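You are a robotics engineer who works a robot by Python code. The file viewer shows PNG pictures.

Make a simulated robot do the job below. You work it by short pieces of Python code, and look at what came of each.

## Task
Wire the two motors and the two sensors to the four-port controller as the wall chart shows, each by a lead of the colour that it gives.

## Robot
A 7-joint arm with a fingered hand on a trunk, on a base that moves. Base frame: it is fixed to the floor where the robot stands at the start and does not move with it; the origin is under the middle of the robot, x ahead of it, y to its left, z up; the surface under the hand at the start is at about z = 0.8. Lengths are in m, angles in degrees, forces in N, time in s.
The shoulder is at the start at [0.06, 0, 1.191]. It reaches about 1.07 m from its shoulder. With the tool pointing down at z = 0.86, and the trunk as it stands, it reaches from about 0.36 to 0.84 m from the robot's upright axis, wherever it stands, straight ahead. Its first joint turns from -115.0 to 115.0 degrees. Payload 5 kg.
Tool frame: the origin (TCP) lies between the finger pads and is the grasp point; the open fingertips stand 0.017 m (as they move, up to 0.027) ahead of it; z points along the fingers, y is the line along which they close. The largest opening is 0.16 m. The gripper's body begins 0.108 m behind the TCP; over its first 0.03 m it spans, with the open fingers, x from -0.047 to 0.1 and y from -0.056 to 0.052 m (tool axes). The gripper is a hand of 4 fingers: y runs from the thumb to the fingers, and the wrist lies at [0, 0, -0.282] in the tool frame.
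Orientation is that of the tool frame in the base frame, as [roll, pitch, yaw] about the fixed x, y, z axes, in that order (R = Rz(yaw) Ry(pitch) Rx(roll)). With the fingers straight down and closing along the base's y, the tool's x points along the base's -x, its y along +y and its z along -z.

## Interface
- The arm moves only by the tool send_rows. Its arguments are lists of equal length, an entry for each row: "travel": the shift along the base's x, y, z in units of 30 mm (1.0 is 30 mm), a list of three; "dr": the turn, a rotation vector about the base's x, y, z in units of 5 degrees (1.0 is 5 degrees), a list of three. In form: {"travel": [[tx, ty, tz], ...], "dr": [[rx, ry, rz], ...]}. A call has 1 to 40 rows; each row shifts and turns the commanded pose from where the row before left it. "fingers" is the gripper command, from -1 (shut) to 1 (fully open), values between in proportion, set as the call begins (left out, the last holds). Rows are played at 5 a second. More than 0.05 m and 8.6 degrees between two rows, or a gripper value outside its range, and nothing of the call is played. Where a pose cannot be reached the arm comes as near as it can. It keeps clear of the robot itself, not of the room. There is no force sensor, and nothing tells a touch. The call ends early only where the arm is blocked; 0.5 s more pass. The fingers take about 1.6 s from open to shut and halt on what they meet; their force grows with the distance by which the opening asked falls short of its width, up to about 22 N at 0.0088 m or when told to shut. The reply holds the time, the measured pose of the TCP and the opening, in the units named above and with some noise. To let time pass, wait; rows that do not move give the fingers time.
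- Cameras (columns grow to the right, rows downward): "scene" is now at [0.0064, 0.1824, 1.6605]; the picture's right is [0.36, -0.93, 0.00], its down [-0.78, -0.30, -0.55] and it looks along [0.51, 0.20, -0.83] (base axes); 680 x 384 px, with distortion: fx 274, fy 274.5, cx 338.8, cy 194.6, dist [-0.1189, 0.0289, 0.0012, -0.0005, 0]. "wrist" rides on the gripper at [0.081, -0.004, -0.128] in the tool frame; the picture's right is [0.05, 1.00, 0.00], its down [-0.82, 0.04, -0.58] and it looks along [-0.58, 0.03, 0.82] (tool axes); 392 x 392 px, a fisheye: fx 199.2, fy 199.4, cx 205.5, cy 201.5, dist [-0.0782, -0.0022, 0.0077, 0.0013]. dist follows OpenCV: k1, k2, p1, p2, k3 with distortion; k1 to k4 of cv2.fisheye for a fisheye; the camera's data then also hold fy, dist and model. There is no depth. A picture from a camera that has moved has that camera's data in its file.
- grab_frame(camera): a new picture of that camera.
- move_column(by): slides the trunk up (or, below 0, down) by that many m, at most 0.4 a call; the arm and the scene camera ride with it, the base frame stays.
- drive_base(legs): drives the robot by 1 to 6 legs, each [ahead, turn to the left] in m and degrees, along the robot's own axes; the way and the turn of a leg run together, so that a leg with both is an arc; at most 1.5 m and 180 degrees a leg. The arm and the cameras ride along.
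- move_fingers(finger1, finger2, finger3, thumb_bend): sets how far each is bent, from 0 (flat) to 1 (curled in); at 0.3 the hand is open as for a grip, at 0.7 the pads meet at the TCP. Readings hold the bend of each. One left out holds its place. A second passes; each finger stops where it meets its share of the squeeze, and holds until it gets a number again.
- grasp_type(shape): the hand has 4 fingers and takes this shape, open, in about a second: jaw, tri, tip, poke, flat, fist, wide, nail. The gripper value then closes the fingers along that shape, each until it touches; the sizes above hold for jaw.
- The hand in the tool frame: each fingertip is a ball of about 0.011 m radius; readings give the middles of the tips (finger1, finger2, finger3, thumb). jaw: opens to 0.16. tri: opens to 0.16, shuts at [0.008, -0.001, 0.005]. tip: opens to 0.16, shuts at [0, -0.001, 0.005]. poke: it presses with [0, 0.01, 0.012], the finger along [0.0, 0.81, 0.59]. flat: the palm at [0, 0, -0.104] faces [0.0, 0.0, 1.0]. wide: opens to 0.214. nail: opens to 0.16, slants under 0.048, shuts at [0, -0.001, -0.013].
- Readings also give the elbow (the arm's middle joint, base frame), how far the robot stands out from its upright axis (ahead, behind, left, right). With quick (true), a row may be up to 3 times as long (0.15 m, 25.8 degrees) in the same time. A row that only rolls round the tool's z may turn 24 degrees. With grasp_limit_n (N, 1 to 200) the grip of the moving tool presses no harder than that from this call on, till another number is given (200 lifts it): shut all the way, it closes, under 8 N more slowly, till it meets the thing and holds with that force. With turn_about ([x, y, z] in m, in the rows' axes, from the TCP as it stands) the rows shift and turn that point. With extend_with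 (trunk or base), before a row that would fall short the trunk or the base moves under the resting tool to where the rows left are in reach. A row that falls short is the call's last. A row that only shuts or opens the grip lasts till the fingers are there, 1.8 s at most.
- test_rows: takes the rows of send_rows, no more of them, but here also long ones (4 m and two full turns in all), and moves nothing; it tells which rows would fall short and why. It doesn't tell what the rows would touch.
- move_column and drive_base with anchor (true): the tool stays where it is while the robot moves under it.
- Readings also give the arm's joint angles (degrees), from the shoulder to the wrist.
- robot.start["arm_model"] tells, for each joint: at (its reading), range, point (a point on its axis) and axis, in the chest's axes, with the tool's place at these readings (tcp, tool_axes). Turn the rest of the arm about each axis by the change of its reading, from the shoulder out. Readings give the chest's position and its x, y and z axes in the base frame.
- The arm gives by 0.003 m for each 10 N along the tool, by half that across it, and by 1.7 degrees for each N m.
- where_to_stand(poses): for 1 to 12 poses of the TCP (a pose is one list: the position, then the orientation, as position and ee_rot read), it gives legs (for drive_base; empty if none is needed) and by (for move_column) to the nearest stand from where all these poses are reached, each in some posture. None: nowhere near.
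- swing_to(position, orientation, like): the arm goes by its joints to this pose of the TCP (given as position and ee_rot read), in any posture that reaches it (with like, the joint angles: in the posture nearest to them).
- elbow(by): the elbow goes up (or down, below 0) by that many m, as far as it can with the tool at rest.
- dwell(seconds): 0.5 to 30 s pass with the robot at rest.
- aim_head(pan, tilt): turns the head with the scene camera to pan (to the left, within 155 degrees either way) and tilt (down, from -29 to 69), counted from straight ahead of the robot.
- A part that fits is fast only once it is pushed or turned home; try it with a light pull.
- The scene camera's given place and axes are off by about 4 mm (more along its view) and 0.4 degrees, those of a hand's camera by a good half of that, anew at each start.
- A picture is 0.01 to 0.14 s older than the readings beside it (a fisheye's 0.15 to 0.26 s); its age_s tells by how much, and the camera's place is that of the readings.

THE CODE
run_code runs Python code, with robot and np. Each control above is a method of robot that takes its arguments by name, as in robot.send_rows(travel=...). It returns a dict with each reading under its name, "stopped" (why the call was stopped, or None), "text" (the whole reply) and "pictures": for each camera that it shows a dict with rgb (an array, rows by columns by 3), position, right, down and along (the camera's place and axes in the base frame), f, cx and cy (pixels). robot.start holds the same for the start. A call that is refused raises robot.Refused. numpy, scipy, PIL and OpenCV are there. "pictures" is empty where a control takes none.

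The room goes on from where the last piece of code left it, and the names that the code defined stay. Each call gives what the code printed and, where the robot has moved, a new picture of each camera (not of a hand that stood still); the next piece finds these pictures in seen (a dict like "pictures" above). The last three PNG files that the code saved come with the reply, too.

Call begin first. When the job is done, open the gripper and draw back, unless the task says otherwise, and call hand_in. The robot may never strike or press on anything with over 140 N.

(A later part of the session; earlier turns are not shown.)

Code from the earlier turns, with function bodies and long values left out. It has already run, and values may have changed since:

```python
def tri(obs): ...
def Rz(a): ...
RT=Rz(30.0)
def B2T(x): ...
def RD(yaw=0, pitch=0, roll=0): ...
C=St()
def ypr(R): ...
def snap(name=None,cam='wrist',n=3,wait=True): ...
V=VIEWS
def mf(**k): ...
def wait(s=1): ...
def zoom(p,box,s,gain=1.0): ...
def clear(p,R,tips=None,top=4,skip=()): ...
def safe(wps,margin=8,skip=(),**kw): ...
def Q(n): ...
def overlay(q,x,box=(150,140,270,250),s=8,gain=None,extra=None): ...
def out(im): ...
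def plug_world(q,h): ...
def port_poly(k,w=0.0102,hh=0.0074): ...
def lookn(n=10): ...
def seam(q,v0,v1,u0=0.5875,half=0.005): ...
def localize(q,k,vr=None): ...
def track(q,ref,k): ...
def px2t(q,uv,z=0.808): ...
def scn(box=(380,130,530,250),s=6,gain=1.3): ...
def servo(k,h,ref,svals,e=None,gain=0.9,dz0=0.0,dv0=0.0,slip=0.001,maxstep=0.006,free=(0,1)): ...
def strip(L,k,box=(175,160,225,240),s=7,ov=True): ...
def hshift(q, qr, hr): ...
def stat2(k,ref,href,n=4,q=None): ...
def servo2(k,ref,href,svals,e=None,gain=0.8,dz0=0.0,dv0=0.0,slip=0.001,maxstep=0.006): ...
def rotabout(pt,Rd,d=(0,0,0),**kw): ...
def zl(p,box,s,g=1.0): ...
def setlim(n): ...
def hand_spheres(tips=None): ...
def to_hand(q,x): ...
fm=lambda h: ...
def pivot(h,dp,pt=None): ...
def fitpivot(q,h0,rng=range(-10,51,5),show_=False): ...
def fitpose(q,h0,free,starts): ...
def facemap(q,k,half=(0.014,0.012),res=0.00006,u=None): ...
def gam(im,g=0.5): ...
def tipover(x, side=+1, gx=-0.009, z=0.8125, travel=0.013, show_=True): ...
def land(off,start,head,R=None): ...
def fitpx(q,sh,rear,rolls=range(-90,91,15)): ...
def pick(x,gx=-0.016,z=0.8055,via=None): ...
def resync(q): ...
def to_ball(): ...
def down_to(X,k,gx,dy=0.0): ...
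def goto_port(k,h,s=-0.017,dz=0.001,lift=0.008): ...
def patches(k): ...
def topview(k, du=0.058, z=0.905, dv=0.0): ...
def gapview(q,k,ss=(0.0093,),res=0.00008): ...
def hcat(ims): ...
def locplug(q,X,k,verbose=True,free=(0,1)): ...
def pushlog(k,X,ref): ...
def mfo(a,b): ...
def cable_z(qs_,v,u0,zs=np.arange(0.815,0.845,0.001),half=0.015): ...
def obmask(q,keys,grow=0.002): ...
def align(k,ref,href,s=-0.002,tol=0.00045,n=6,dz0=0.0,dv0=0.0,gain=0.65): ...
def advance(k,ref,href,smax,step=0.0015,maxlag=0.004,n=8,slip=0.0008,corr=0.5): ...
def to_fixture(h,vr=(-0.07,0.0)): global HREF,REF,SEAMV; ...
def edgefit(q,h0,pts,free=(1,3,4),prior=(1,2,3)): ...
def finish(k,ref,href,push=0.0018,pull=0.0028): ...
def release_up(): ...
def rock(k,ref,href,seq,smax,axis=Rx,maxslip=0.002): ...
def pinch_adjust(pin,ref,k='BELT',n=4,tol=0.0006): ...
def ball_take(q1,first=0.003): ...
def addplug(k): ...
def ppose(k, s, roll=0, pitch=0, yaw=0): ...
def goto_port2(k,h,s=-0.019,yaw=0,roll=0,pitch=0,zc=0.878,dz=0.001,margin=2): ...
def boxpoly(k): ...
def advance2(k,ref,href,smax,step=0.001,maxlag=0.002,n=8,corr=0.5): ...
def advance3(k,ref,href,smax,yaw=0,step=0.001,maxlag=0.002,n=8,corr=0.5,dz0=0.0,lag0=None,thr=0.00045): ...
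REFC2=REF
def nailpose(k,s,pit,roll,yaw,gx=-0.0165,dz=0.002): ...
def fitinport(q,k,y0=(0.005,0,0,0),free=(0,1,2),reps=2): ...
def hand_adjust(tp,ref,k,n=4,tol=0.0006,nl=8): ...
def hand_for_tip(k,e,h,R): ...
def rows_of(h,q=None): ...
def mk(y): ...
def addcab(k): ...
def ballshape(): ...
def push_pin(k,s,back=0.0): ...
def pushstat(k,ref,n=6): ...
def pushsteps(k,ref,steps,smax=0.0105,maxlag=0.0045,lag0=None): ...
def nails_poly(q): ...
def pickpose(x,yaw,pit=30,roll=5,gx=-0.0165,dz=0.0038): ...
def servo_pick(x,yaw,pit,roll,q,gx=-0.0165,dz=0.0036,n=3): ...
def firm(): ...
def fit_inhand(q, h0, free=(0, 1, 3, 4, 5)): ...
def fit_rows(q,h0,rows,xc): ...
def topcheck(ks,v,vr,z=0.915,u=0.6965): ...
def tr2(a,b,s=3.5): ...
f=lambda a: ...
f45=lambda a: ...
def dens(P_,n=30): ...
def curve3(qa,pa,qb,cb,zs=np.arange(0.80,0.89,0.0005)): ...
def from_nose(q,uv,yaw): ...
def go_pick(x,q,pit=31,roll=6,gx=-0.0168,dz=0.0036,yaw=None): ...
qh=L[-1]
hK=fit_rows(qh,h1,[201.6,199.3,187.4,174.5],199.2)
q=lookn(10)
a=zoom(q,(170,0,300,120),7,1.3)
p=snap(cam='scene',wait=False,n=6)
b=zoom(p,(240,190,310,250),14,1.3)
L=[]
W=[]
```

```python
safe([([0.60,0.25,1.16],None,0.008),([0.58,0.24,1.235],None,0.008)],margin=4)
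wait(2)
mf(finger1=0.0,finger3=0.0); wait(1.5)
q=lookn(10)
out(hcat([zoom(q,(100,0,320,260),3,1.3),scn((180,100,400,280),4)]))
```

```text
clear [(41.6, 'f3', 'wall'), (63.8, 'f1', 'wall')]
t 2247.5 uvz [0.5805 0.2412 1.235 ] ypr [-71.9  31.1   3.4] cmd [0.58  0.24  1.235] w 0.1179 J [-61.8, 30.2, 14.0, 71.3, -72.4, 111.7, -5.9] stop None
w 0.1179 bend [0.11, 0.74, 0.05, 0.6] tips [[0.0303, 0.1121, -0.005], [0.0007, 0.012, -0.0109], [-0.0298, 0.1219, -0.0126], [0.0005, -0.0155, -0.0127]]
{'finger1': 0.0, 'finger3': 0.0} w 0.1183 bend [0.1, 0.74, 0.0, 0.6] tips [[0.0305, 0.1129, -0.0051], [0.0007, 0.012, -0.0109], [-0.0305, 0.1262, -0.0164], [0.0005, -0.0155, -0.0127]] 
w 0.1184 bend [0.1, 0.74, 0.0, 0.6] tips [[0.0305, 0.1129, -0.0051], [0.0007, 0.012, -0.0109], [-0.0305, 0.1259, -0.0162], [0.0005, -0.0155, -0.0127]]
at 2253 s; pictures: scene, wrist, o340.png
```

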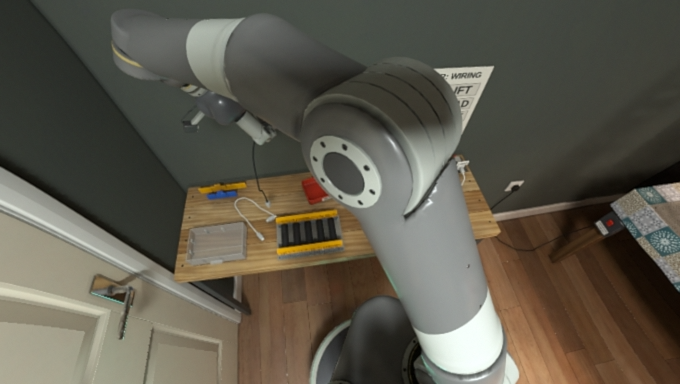

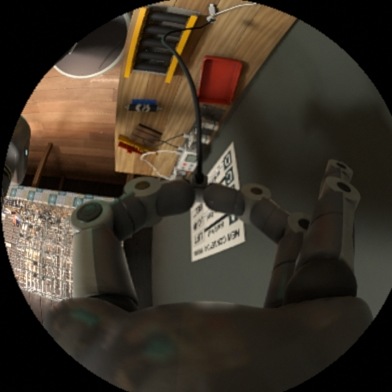

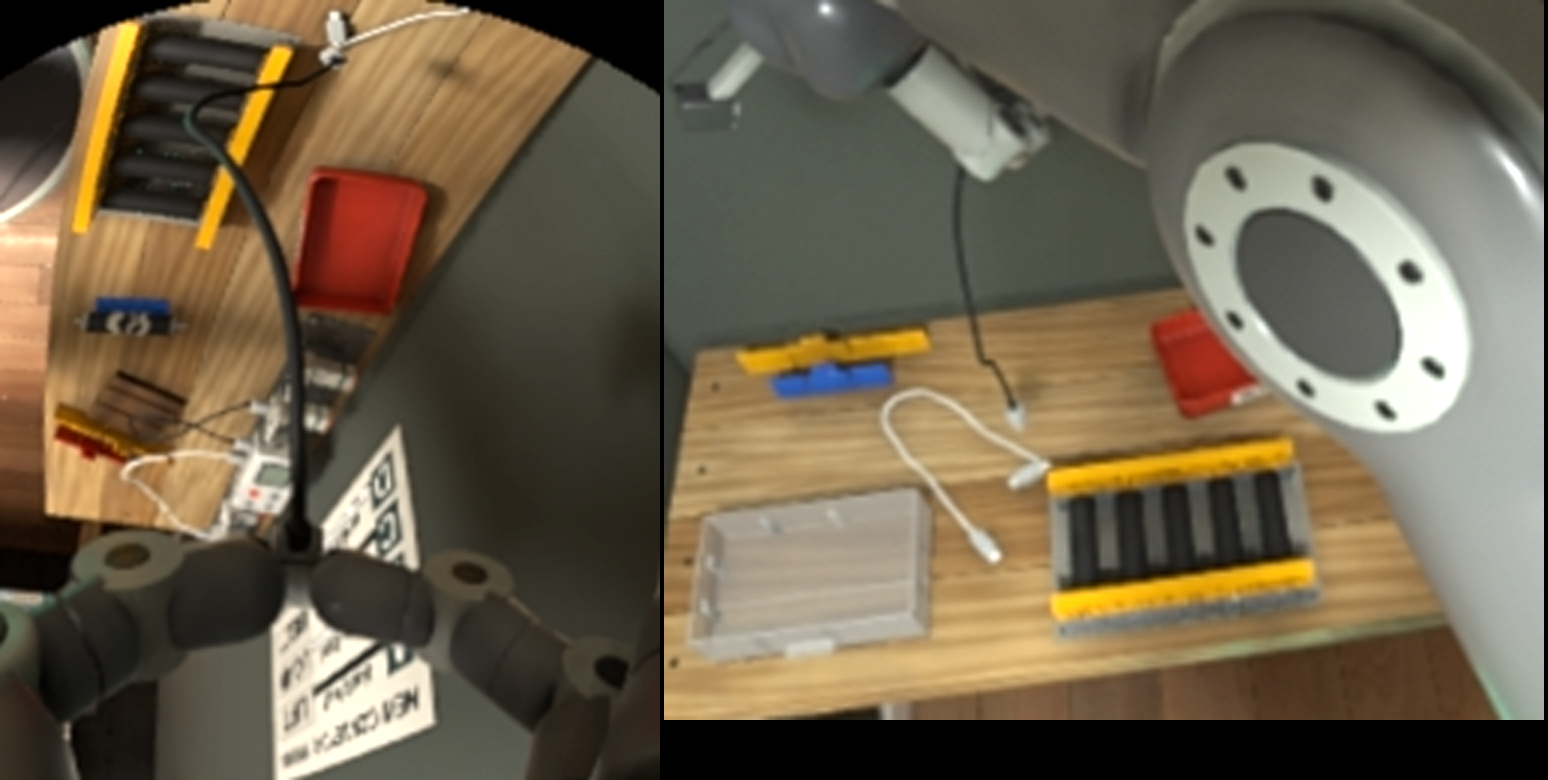

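```python
safe([([0.60,0.10,1.24],RD(-35,31,3),0.01),([0.62,-0.06,1.24],RD(5,31,3),0.01)],margin=10)
wait(3)
q=lookn(10); p=snap(cam='scene',wait=False,n=6)
out(hcat([zoom(q,(100,0,320,260),3,1.3),zoom(p,(280,80,500,280),4,1.3)]))
```

```text
clear [(58.0, 'f3', 'wall'), (84.7, 'f1', 'wall')]
t 2259.6 uvz [ 0.6207 -0.0595  1.2397] ypr [ 5.3 31.4  3.4] cmd [ 0.62 -0.06  1.24] w 0.1187 J [-20.2, 0.7, 2.1, 109.9, 2.7, 46.6, -123.0] stop None
w 0.1189 bend [0.1, 0.74, 0.0, 0.6] tips [[0.0304, 0.1131, -0.0059], [-0.0005, 0.012, -0.012], [-0.0298, 0.1245, -0.0152], [0.0005, -0.0155, -0.0127]]
at 2264 s; pictures: scene, wrist, o341.png
```

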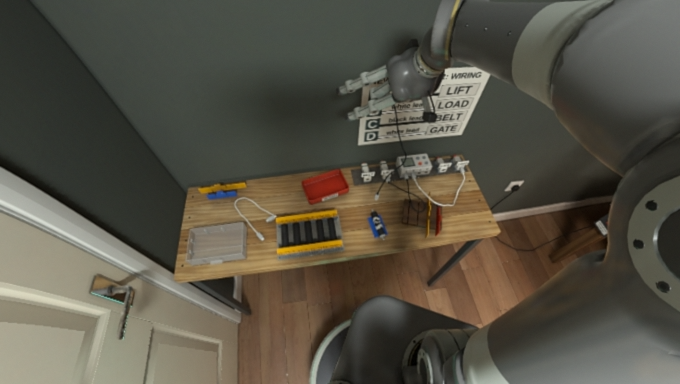

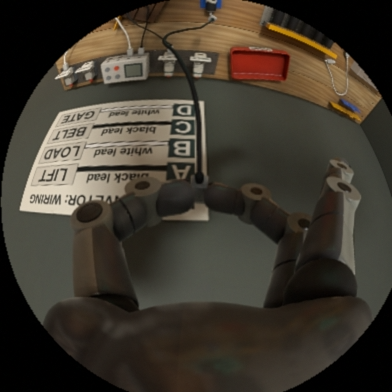

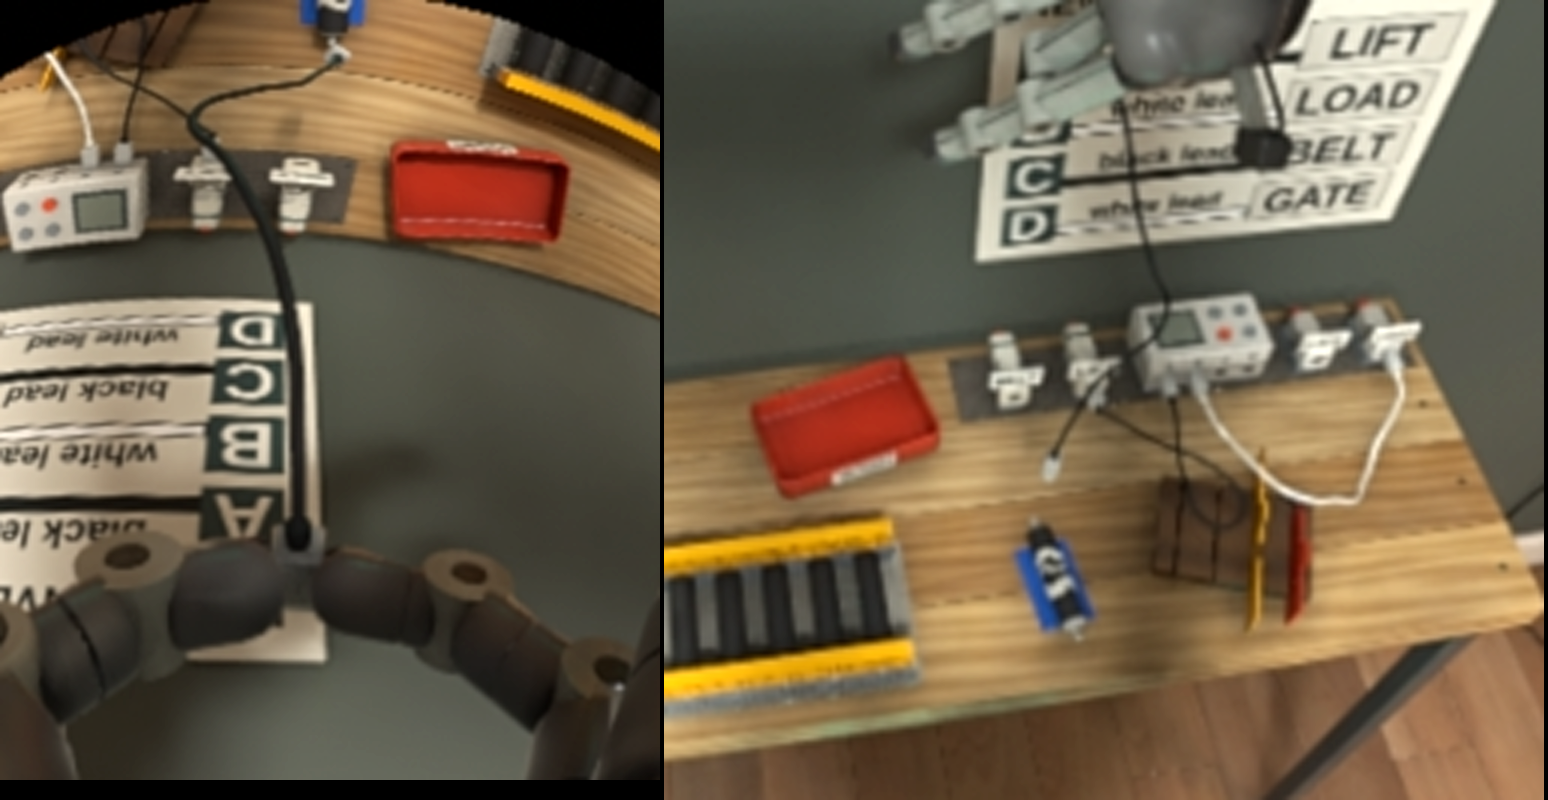

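```python
X,e=tri([(q,np.array([100+338/3-.33,53/3-.33])),(p,np.array([280+(1051-664)/4-.375,80+466/4-.375]))])
print(B2T(X),e); off=B2T(X)-B2T(C.p); print(off)
out(hcat([zoom(q,(195,0,230,35),20,1.3),zoom(p,(362,178,392,208),22,1.3)]))
```

```text
[ 0.5502 -0.0397  0.9295] [array([1.1, 0.9]), array([0.8, 0.5])]
[-0.0698  0.0203 -0.3105]
at 2264 s; pictures: o342.png
```

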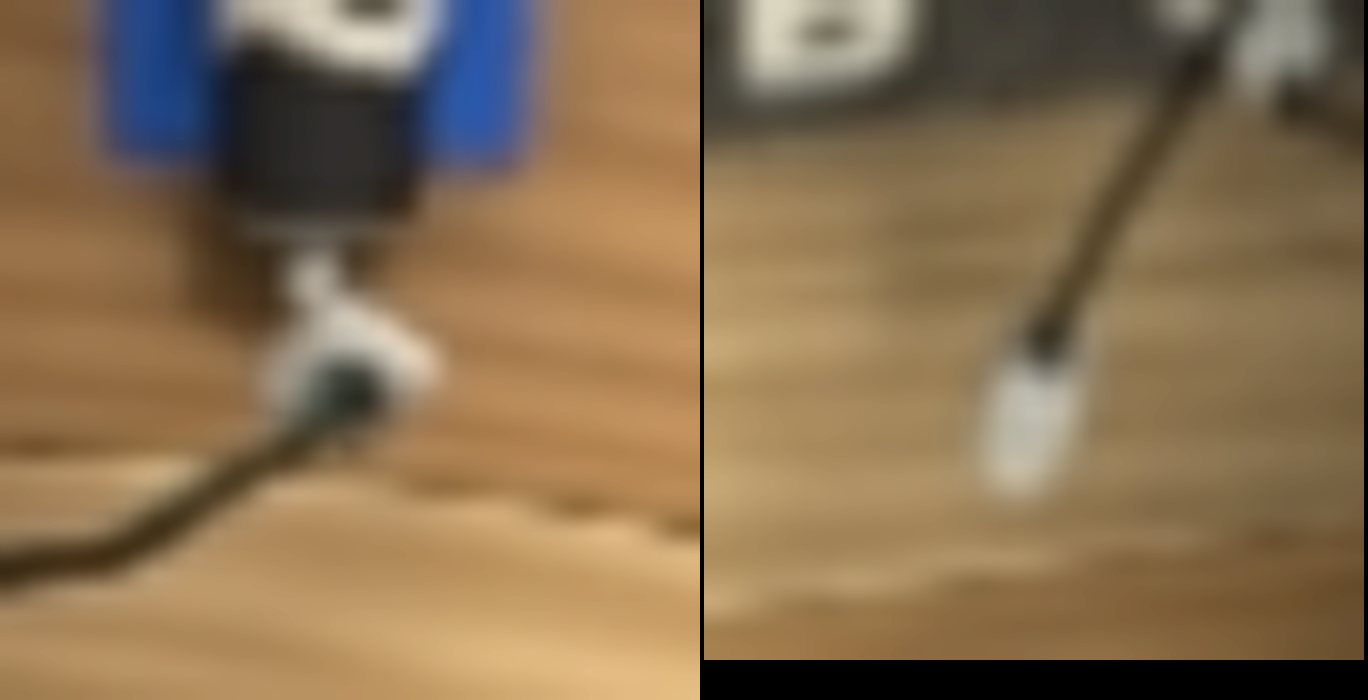

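```python
off1=Rz(22)@off; print(off1)
R=RD(27,31,3)
tgt=np.array([0.635,-0.068,0.875])-off1; print(tgt, clear(tgt,R))
safe([([0.66,-0.06,1.22],R,0.008)],margin=10)
wait(3)
q=lookn(10); p=snap(cam='scene',wait=False,n=6)
out(hcat([zoom(q,(150,0,280,130),6,1.3),zoom(p,(330,130,450,250),6,1.3)]))
```

```text
[-0.0723 -0.0074 -0.3105]
[ 0.7073 -0.0606  1.1855] [(43.7, 'th', 'wall'), (51.6, 'thtip', 'wall'), (58.1, 'body', 'wall'), (65.0, 'f2tip', 'wall')]
clear [(91.0, 'th', 'wall'), (98.9, 'thtip', 'wall')]
t 2265.4 uvz [ 0.6606 -0.0608  1.217 ] ypr [27.2 31.2  3.2] cmd [ 0.66 -0.06  1.22] w 0.119 J [-14.5, 11.6, 3.2, 99.9, 13.2, 57.1, -159.2] stop None
w 0.1191 bend [0.09, 0.74, 0.0, 0.6] tips [[0.0304, 0.1131, -0.0059], [-0.0005, 0.012, -0.012], [-0.0298, 0.1245, -0.0152], [0.0005, -0.0155, -0.0127]]
at 2269 s; pictures: scene, wrist, o343.png
```

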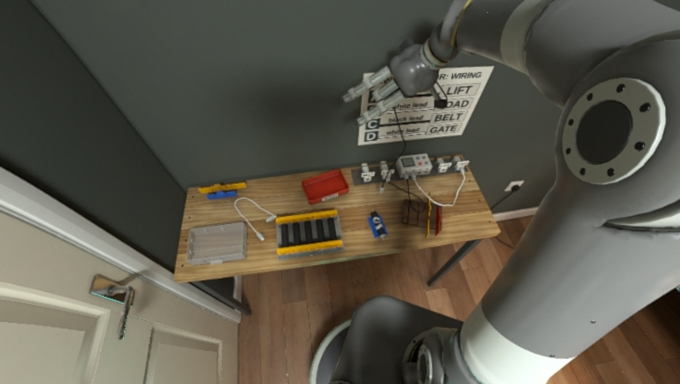

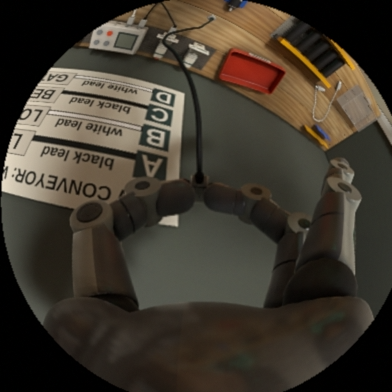

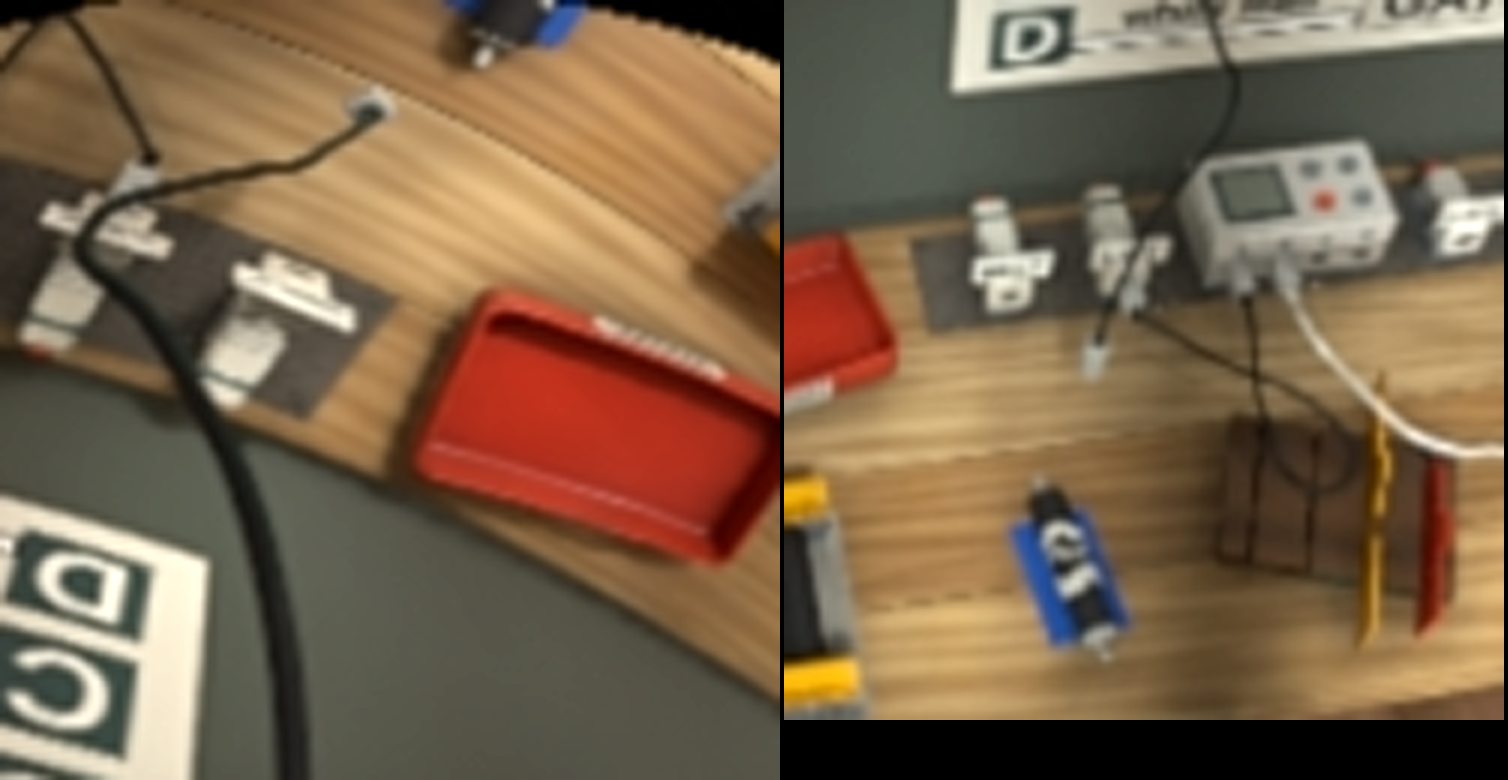

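```python
X,e=tri([(q,np.array([150+372/6-.42,105/6-.42])),(p,np.array([330+(1095-784)/6-.42,130+361/6-.42]))])
print(B2T(X),e); off=B2T(X)-B2T(C.p); print(off)
land(off,[0.638,-0.066],-172)
wait(1)
q=lookn(10); p=snap(cam='scene',wait=False,n=6)
out(hcat([zoom(q,(150,0,280,130),6,1.3),zoom(p,(330,130,450,250),6,1.3)]))
```

```text
[ 0.5909 -0.0706  0.8998] [array([0.7, 1.3]), array([0.8, 0.5])]
[-0.0691 -0.0106 -0.3202]
clear [(43.9, 'th', 'wall'), (51.8, 'thtip', 'wall')]
t 2274.0 uvz [ 0.7066 -0.0541  1.1421] ypr [27.1 31.2  3.3] cmd [ 0.7071 -0.0554  1.1429] w 0.1196 J [-14.2, 21.6, 5.9, 97.7, 17.1, 47.5, -158.6] stop None
w 0.1197 bend [0.09, 0.74, 0.0, 0.6] tips [[0.0306, 0.1154, -0.0064], [-0.0005, 0.012, -0.012], [-0.0298, 0.1245, -0.0152], [0.0005, -0.0155, -0.0127]]
clear [(52.8, 'th', 'wall'), (60.7, 'thtip', 'wall')]
t 2280.2 uvz [ 0.6224 -0.0669  1.0742] ypr [27.1 31.3  3.2] cmd [ 0.623  -0.0672  1.0749] w 0.1203 J [-5.9, 16.7, 10.8, 116.7, 31.1, 35.6, -171.8] stop None
w 0.12 bend [0.09, 0.74, 0.0, 0.6] tips [[0.0296, 0.1151, -0.0073], [-0.0005, 0.012, -0.012], [-0.0298, 0.1245, -0.0152], [0.0005, -0.0155, -0.0127]]
at 2282 s; pictures: scene, wrist, o344.png
```

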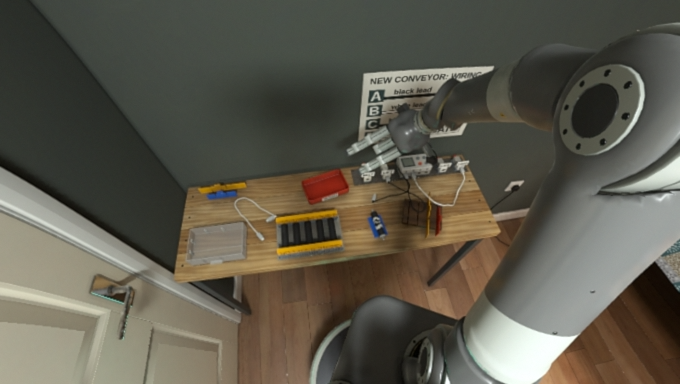

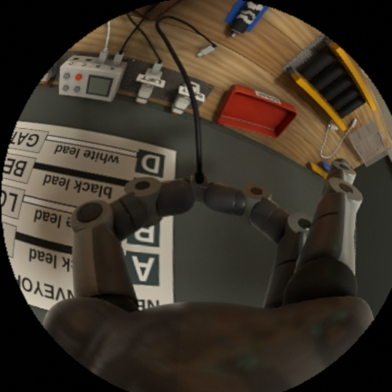

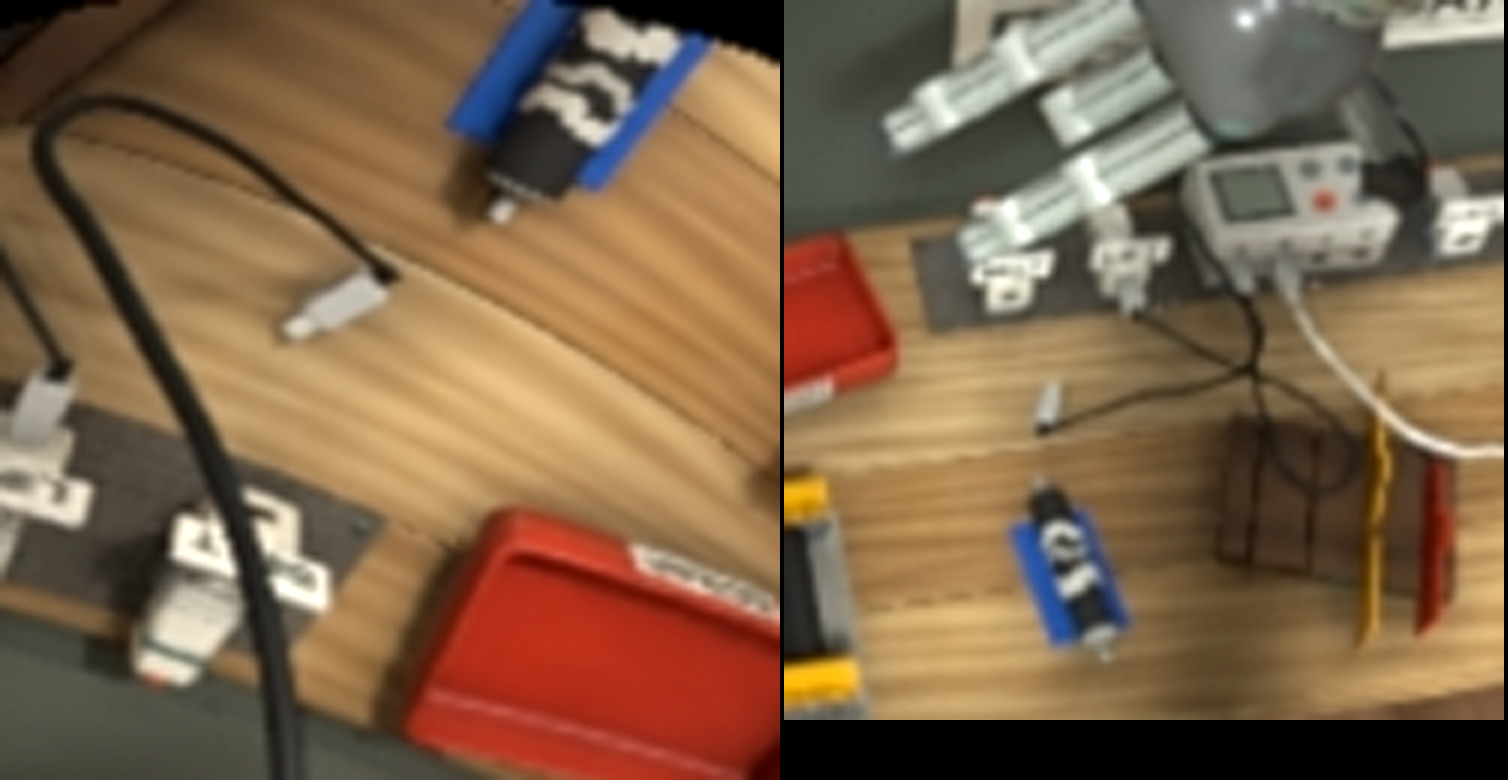

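```python
print(px2t(q,[150+310/6,324/6],0.806),px2t(q,[150+380/6,280/6],0.806))
safe([([0.59,-0.14,1.03],RD(10,31,3),0.006)],margin=10)
wait(1)
q=lookn(10); p=snap(cam='scene',wait=False,n=6)
out(hcat([zoom(q,(130,0,330,160),5,1.3),zoom(p,(330,130,470,250),6,1.3)]))
```

```text
[ 0.6225 -0.06    0.806 ] [ 0.5983 -0.0509  0.806 ]
clear [(133.0, 'th', 'wall'), (140.2, 'thtip', 'wall')]
t 2285.3 uvz [ 0.5897 -0.1412  1.0294] ypr [10.6 31.3  3.5] cmd [ 0.59 -0.14  1.03] w 0.12 J [21.3, 19.8, 34.0, 124.9, 26.4, 17.4, -153.5] stop None
w 0.12 bend [0.09, 0.74, 0.0, 0.6] tips [[0.0296, 0.1151, -0.0073], [-0.0005, 0.012, -0.012], [-0.0298, 0.1245, -0.0152], [0.0005, -0.0155, -0.0127]]
at 2287 s; pictures: scene, wrist, o345.png
```

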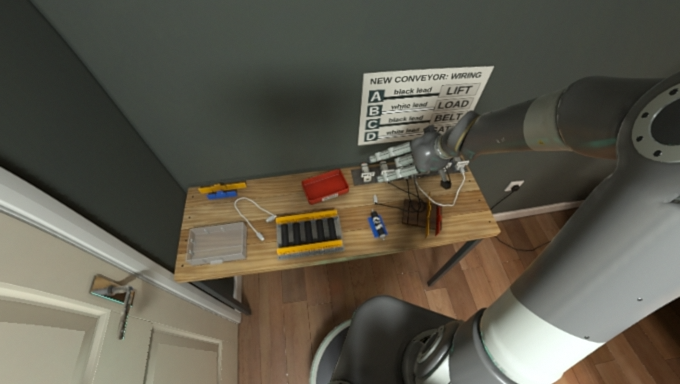

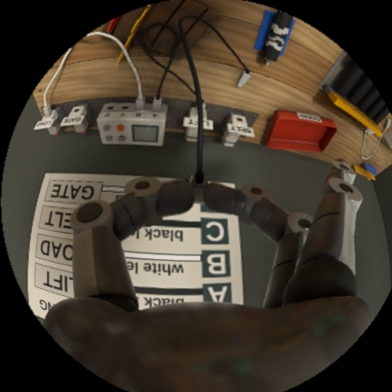

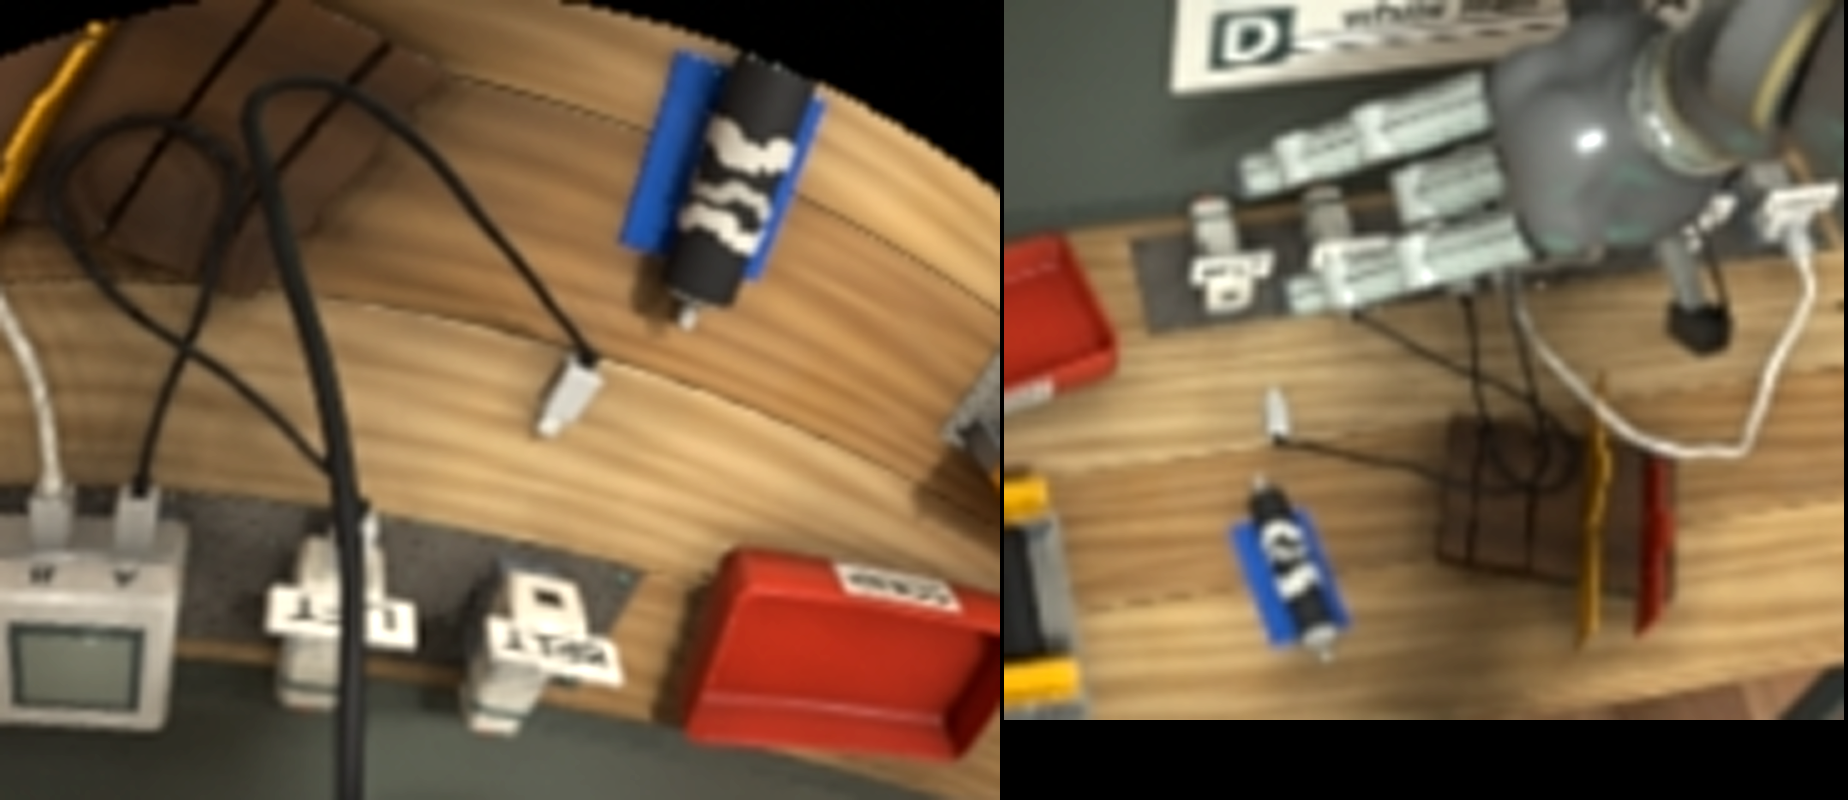

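```python
R=RD(4,30,4)
pC=hand_for_tip('C',[-0.016,0,0.001],hK,R); print(pC,clear(pC,R))
safe([([0.61,-0.215,0.95],R,0.006),(pC+[-0.008,0,0.04],R,0.005)],margin=10)
wait(1)
q=lookn(20); p=snap(cam='scene',wait=False,n=6)
h2,rms=hshift(q,qh,hK); print(fm(hK),fm(h2),rms)
out(hcat([zoom(q,(100,0,330,260),4,1.3),zoom(p,(330,130,490,250),5,1.3)]))
out(hcat([overlay(qh,plug_world(qh,hK),box=(180,165,220,215),s=11),overlay(q,plug_world(q,hK),box=(180,165,220,215),s=11)]))
```

```text
[ 0.6373 -0.2512  0.8402] [(8.1, 'f2', 'cabB'), (10.5, 'f2tip', 'cabB'), (19.7, 'f2tip', 'plugB'), (20.3, 'f2', 'plugB')]
clear [(45.2, 'f2tip', 'cabB'), (45.8, 'thtip', 'ctrl')]
t 2294.6 uvz [ 0.627  -0.2522  0.88  ] ypr [ 4.6 29.8  4. ] cmd [ 0.6293 -0.2512  0.8802] w 0.1201 J [23.1, 46.2, 28.3, 110.8, 17.7, 6.9, -150.6] stop None
w 0.1201 bend [0.09, 0.74, 0.0, 0.6] tips [[0.0296, 0.1151, -0.0073], [-0.0005, 0.012, -0.012], [-0.0298, 0.1245, -0.0152], [0.0005, -0.0155, -0.0127]]
[ 12.2  -1.5 -10.3   0.  -31.   -2. ] [ 10.9  -1.7 -10.3   0.  -31.   -2. ] 24.837722023132343
at 2296 s; pictures: scene, wrist, o346.png, o347.png
```

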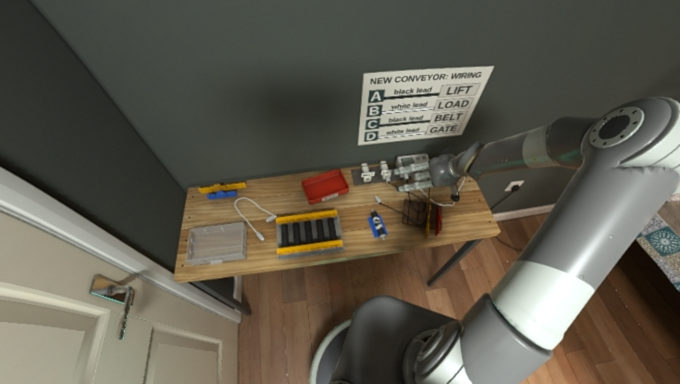

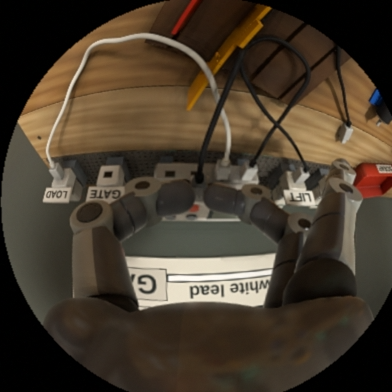

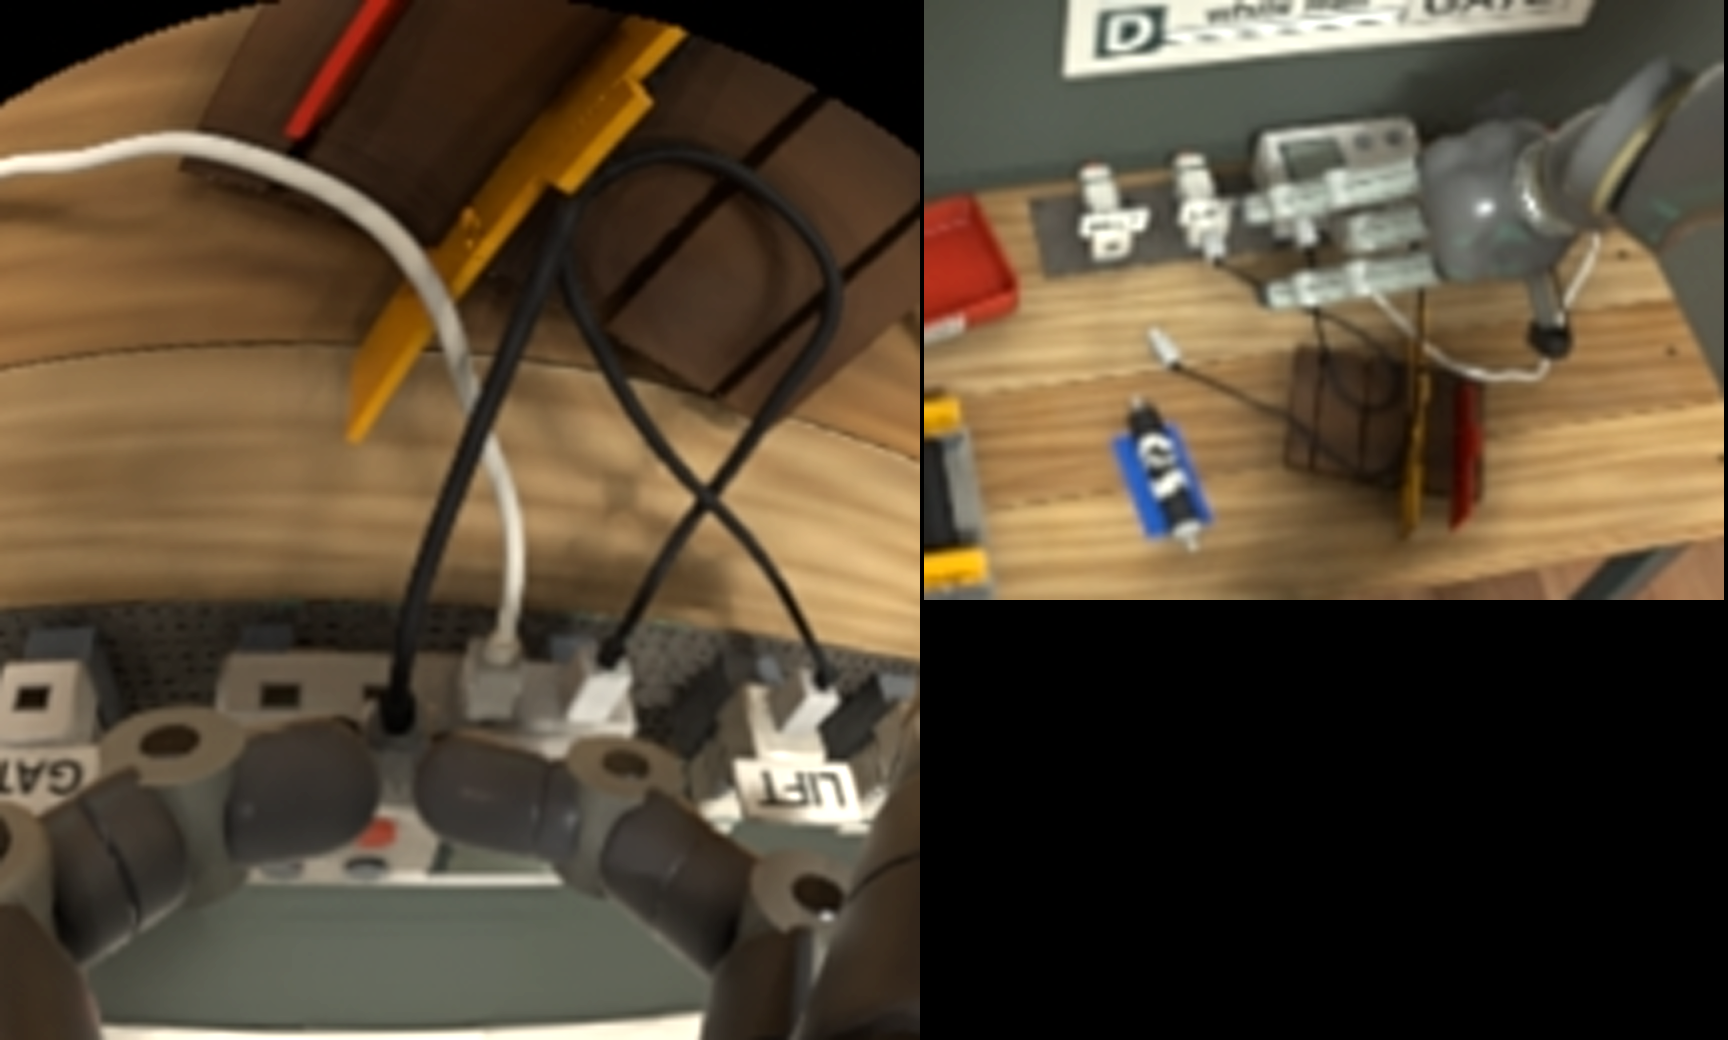

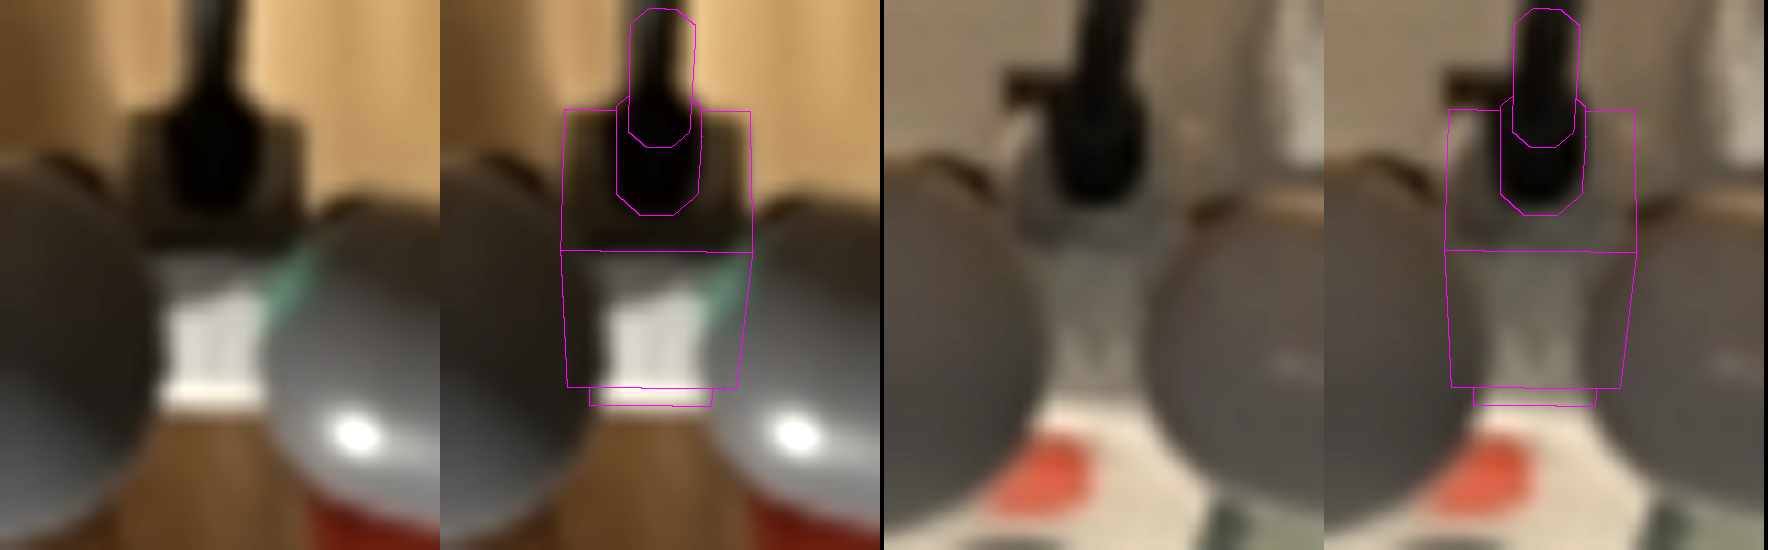

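```python
R=RD(4,30.5,3.5)
pC=hand_for_tip('C',[-0.016,0,0.001],hK,R)
safe([(pC+[-0.003,0,0.012],R,0.005),(pC,R,0.003)],margin=4)
wait(1)
q=lookn(20)
print(seam(q,-0.31,-0.28),seam(q,-0.34,-0.29))
REF=localize(q,'C',vr=(-0.32,-0.28))
out(overlay(REF,plug_world(REF,hK),box=(160,160,240,225),s=11,extra=[port_poly('C'),port_poly('D')]))
out(zoom(q,(0,0,392,392),3,1.2))
```

```text
clear [(7.7, 'f2', 'cabB'), (10.2, 'f2tip', 'cabB')]
t 2298.5 uvz [ 0.6372 -0.2507  0.8409] ypr [ 4.5 30.8  3.8] cmd [ 0.6373 -0.2512  0.84  ] w 0.1201 J [23.6, 52.6, 29.3, 108.6, 16.7, 1.9, -150.2] stop None
w 0.1201 bend [0.09, 0.74, 0.0, 0.6] tips [[0.0296, 0.1151, -0.0073], [-0.0005, 0.012, -0.012], [-0.0298, 0.1245, -0.0152], [0.0005, -0.0155, -0.0127]]
(0.5892532420892139, 4.406202214528102e-05) (0.5893125638100194, 3.74685560574835e-05)
localize d [-0.79 -2.15  3.99] seam sd 0.05
at 2300 s; pictures: scene, wrist, o348.png, o349.png
```

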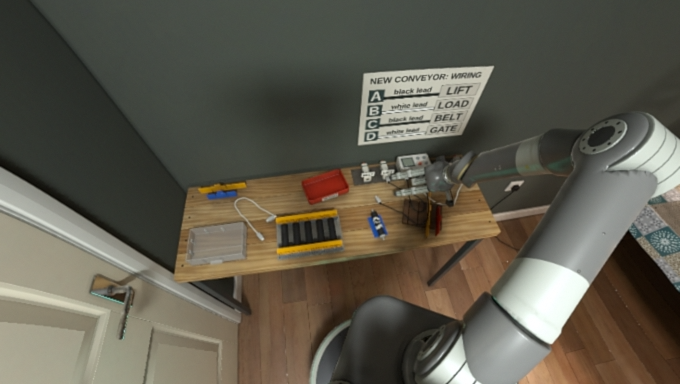

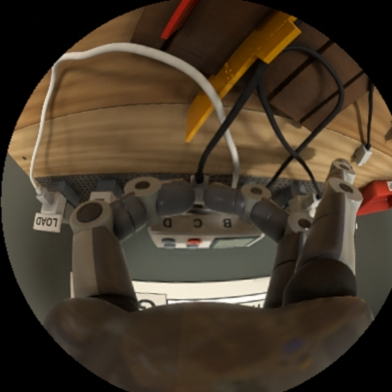

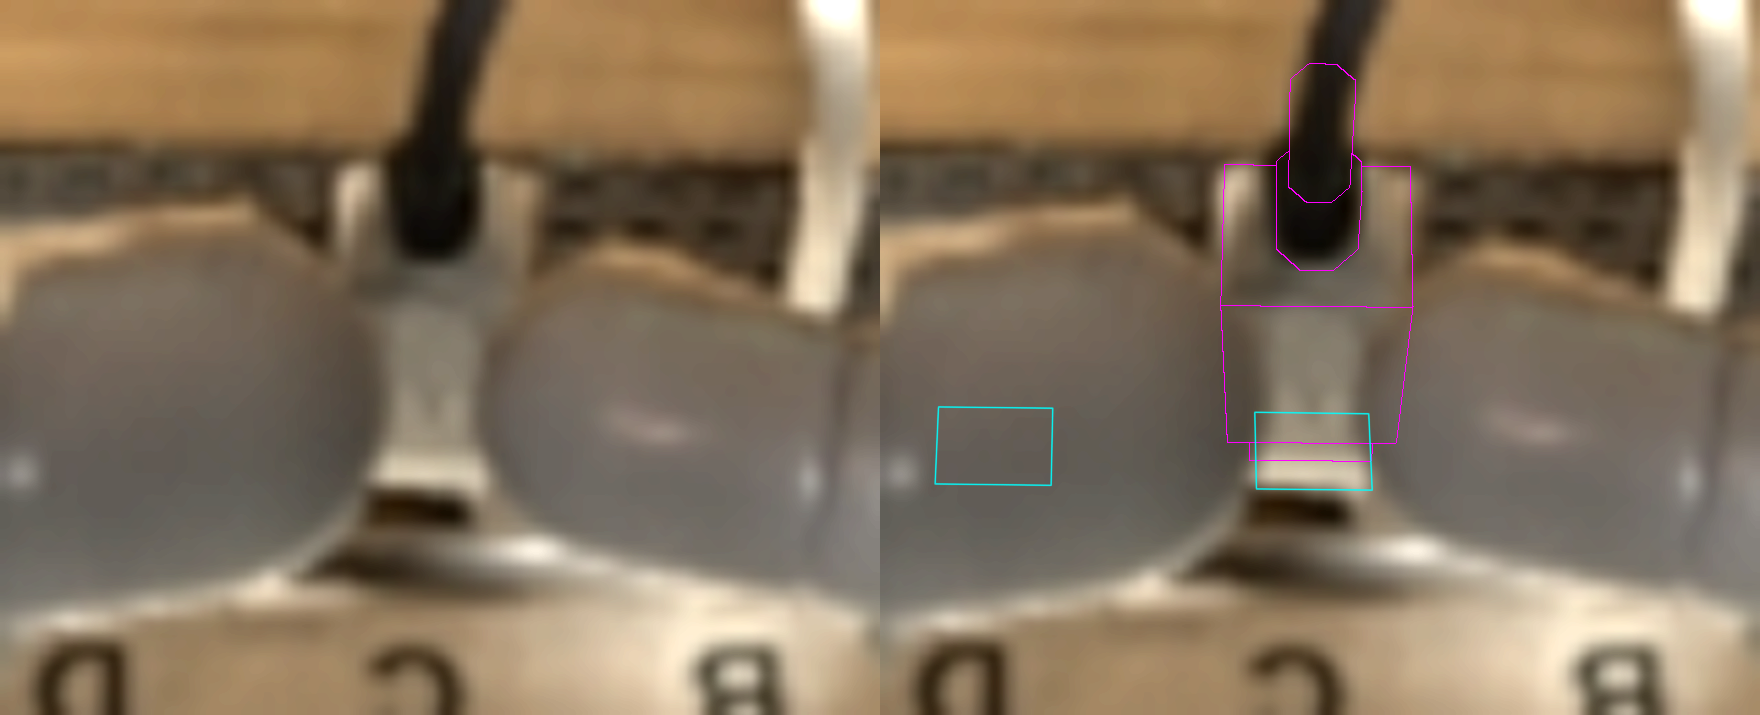

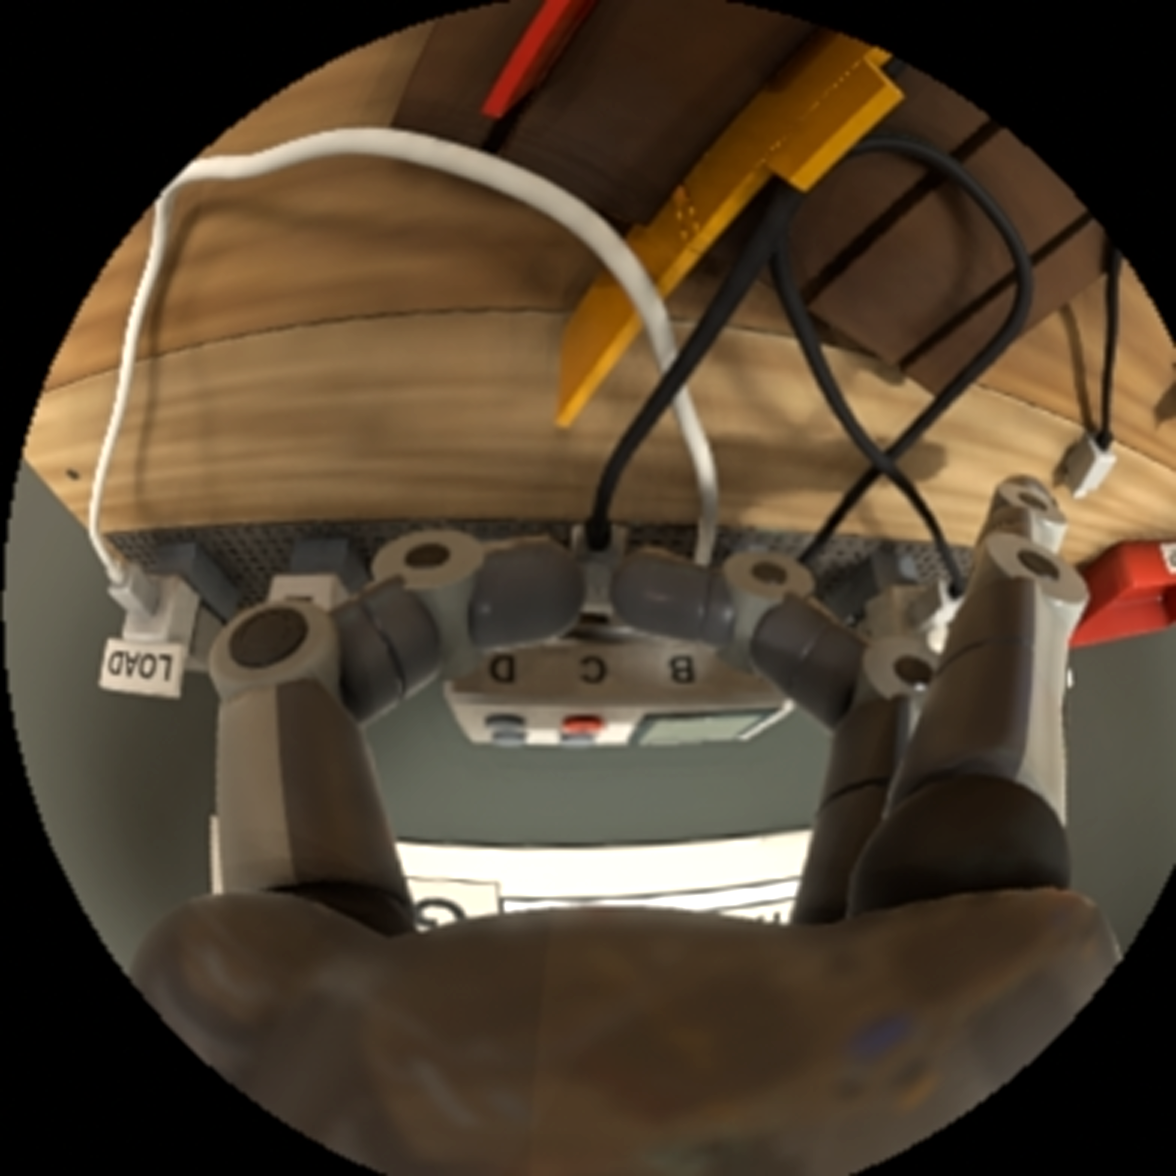

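```python
names=list(V.keys())[-7:] if isinstance(V,dict) else None
print(names)
ims=[]
for n in names:
    qq=Q(n); ims.append(zoom(qq,(185,168,213,214),9,min(3,230/np.percentile(qq['rgb'][168:214,185:213],98))))
out(hcat(ims))
q1,d,tr,ns=track(q,REFC2,'C'); print(d*1000,tr,ns)
out(overlay(q1,plug_world(q1,hK),box=(160,160,240,225),s=11,extra=[port_poly('C'),port_poly('D')]))
```

```text
['v849', 'v850', 'v851', 'v852', 'v853', 'v854', 'v855']
[-0.6525  0.0495  0.4696] 10.68268093672326 2
at 2300 s; pictures: o350.png, o351.png
```

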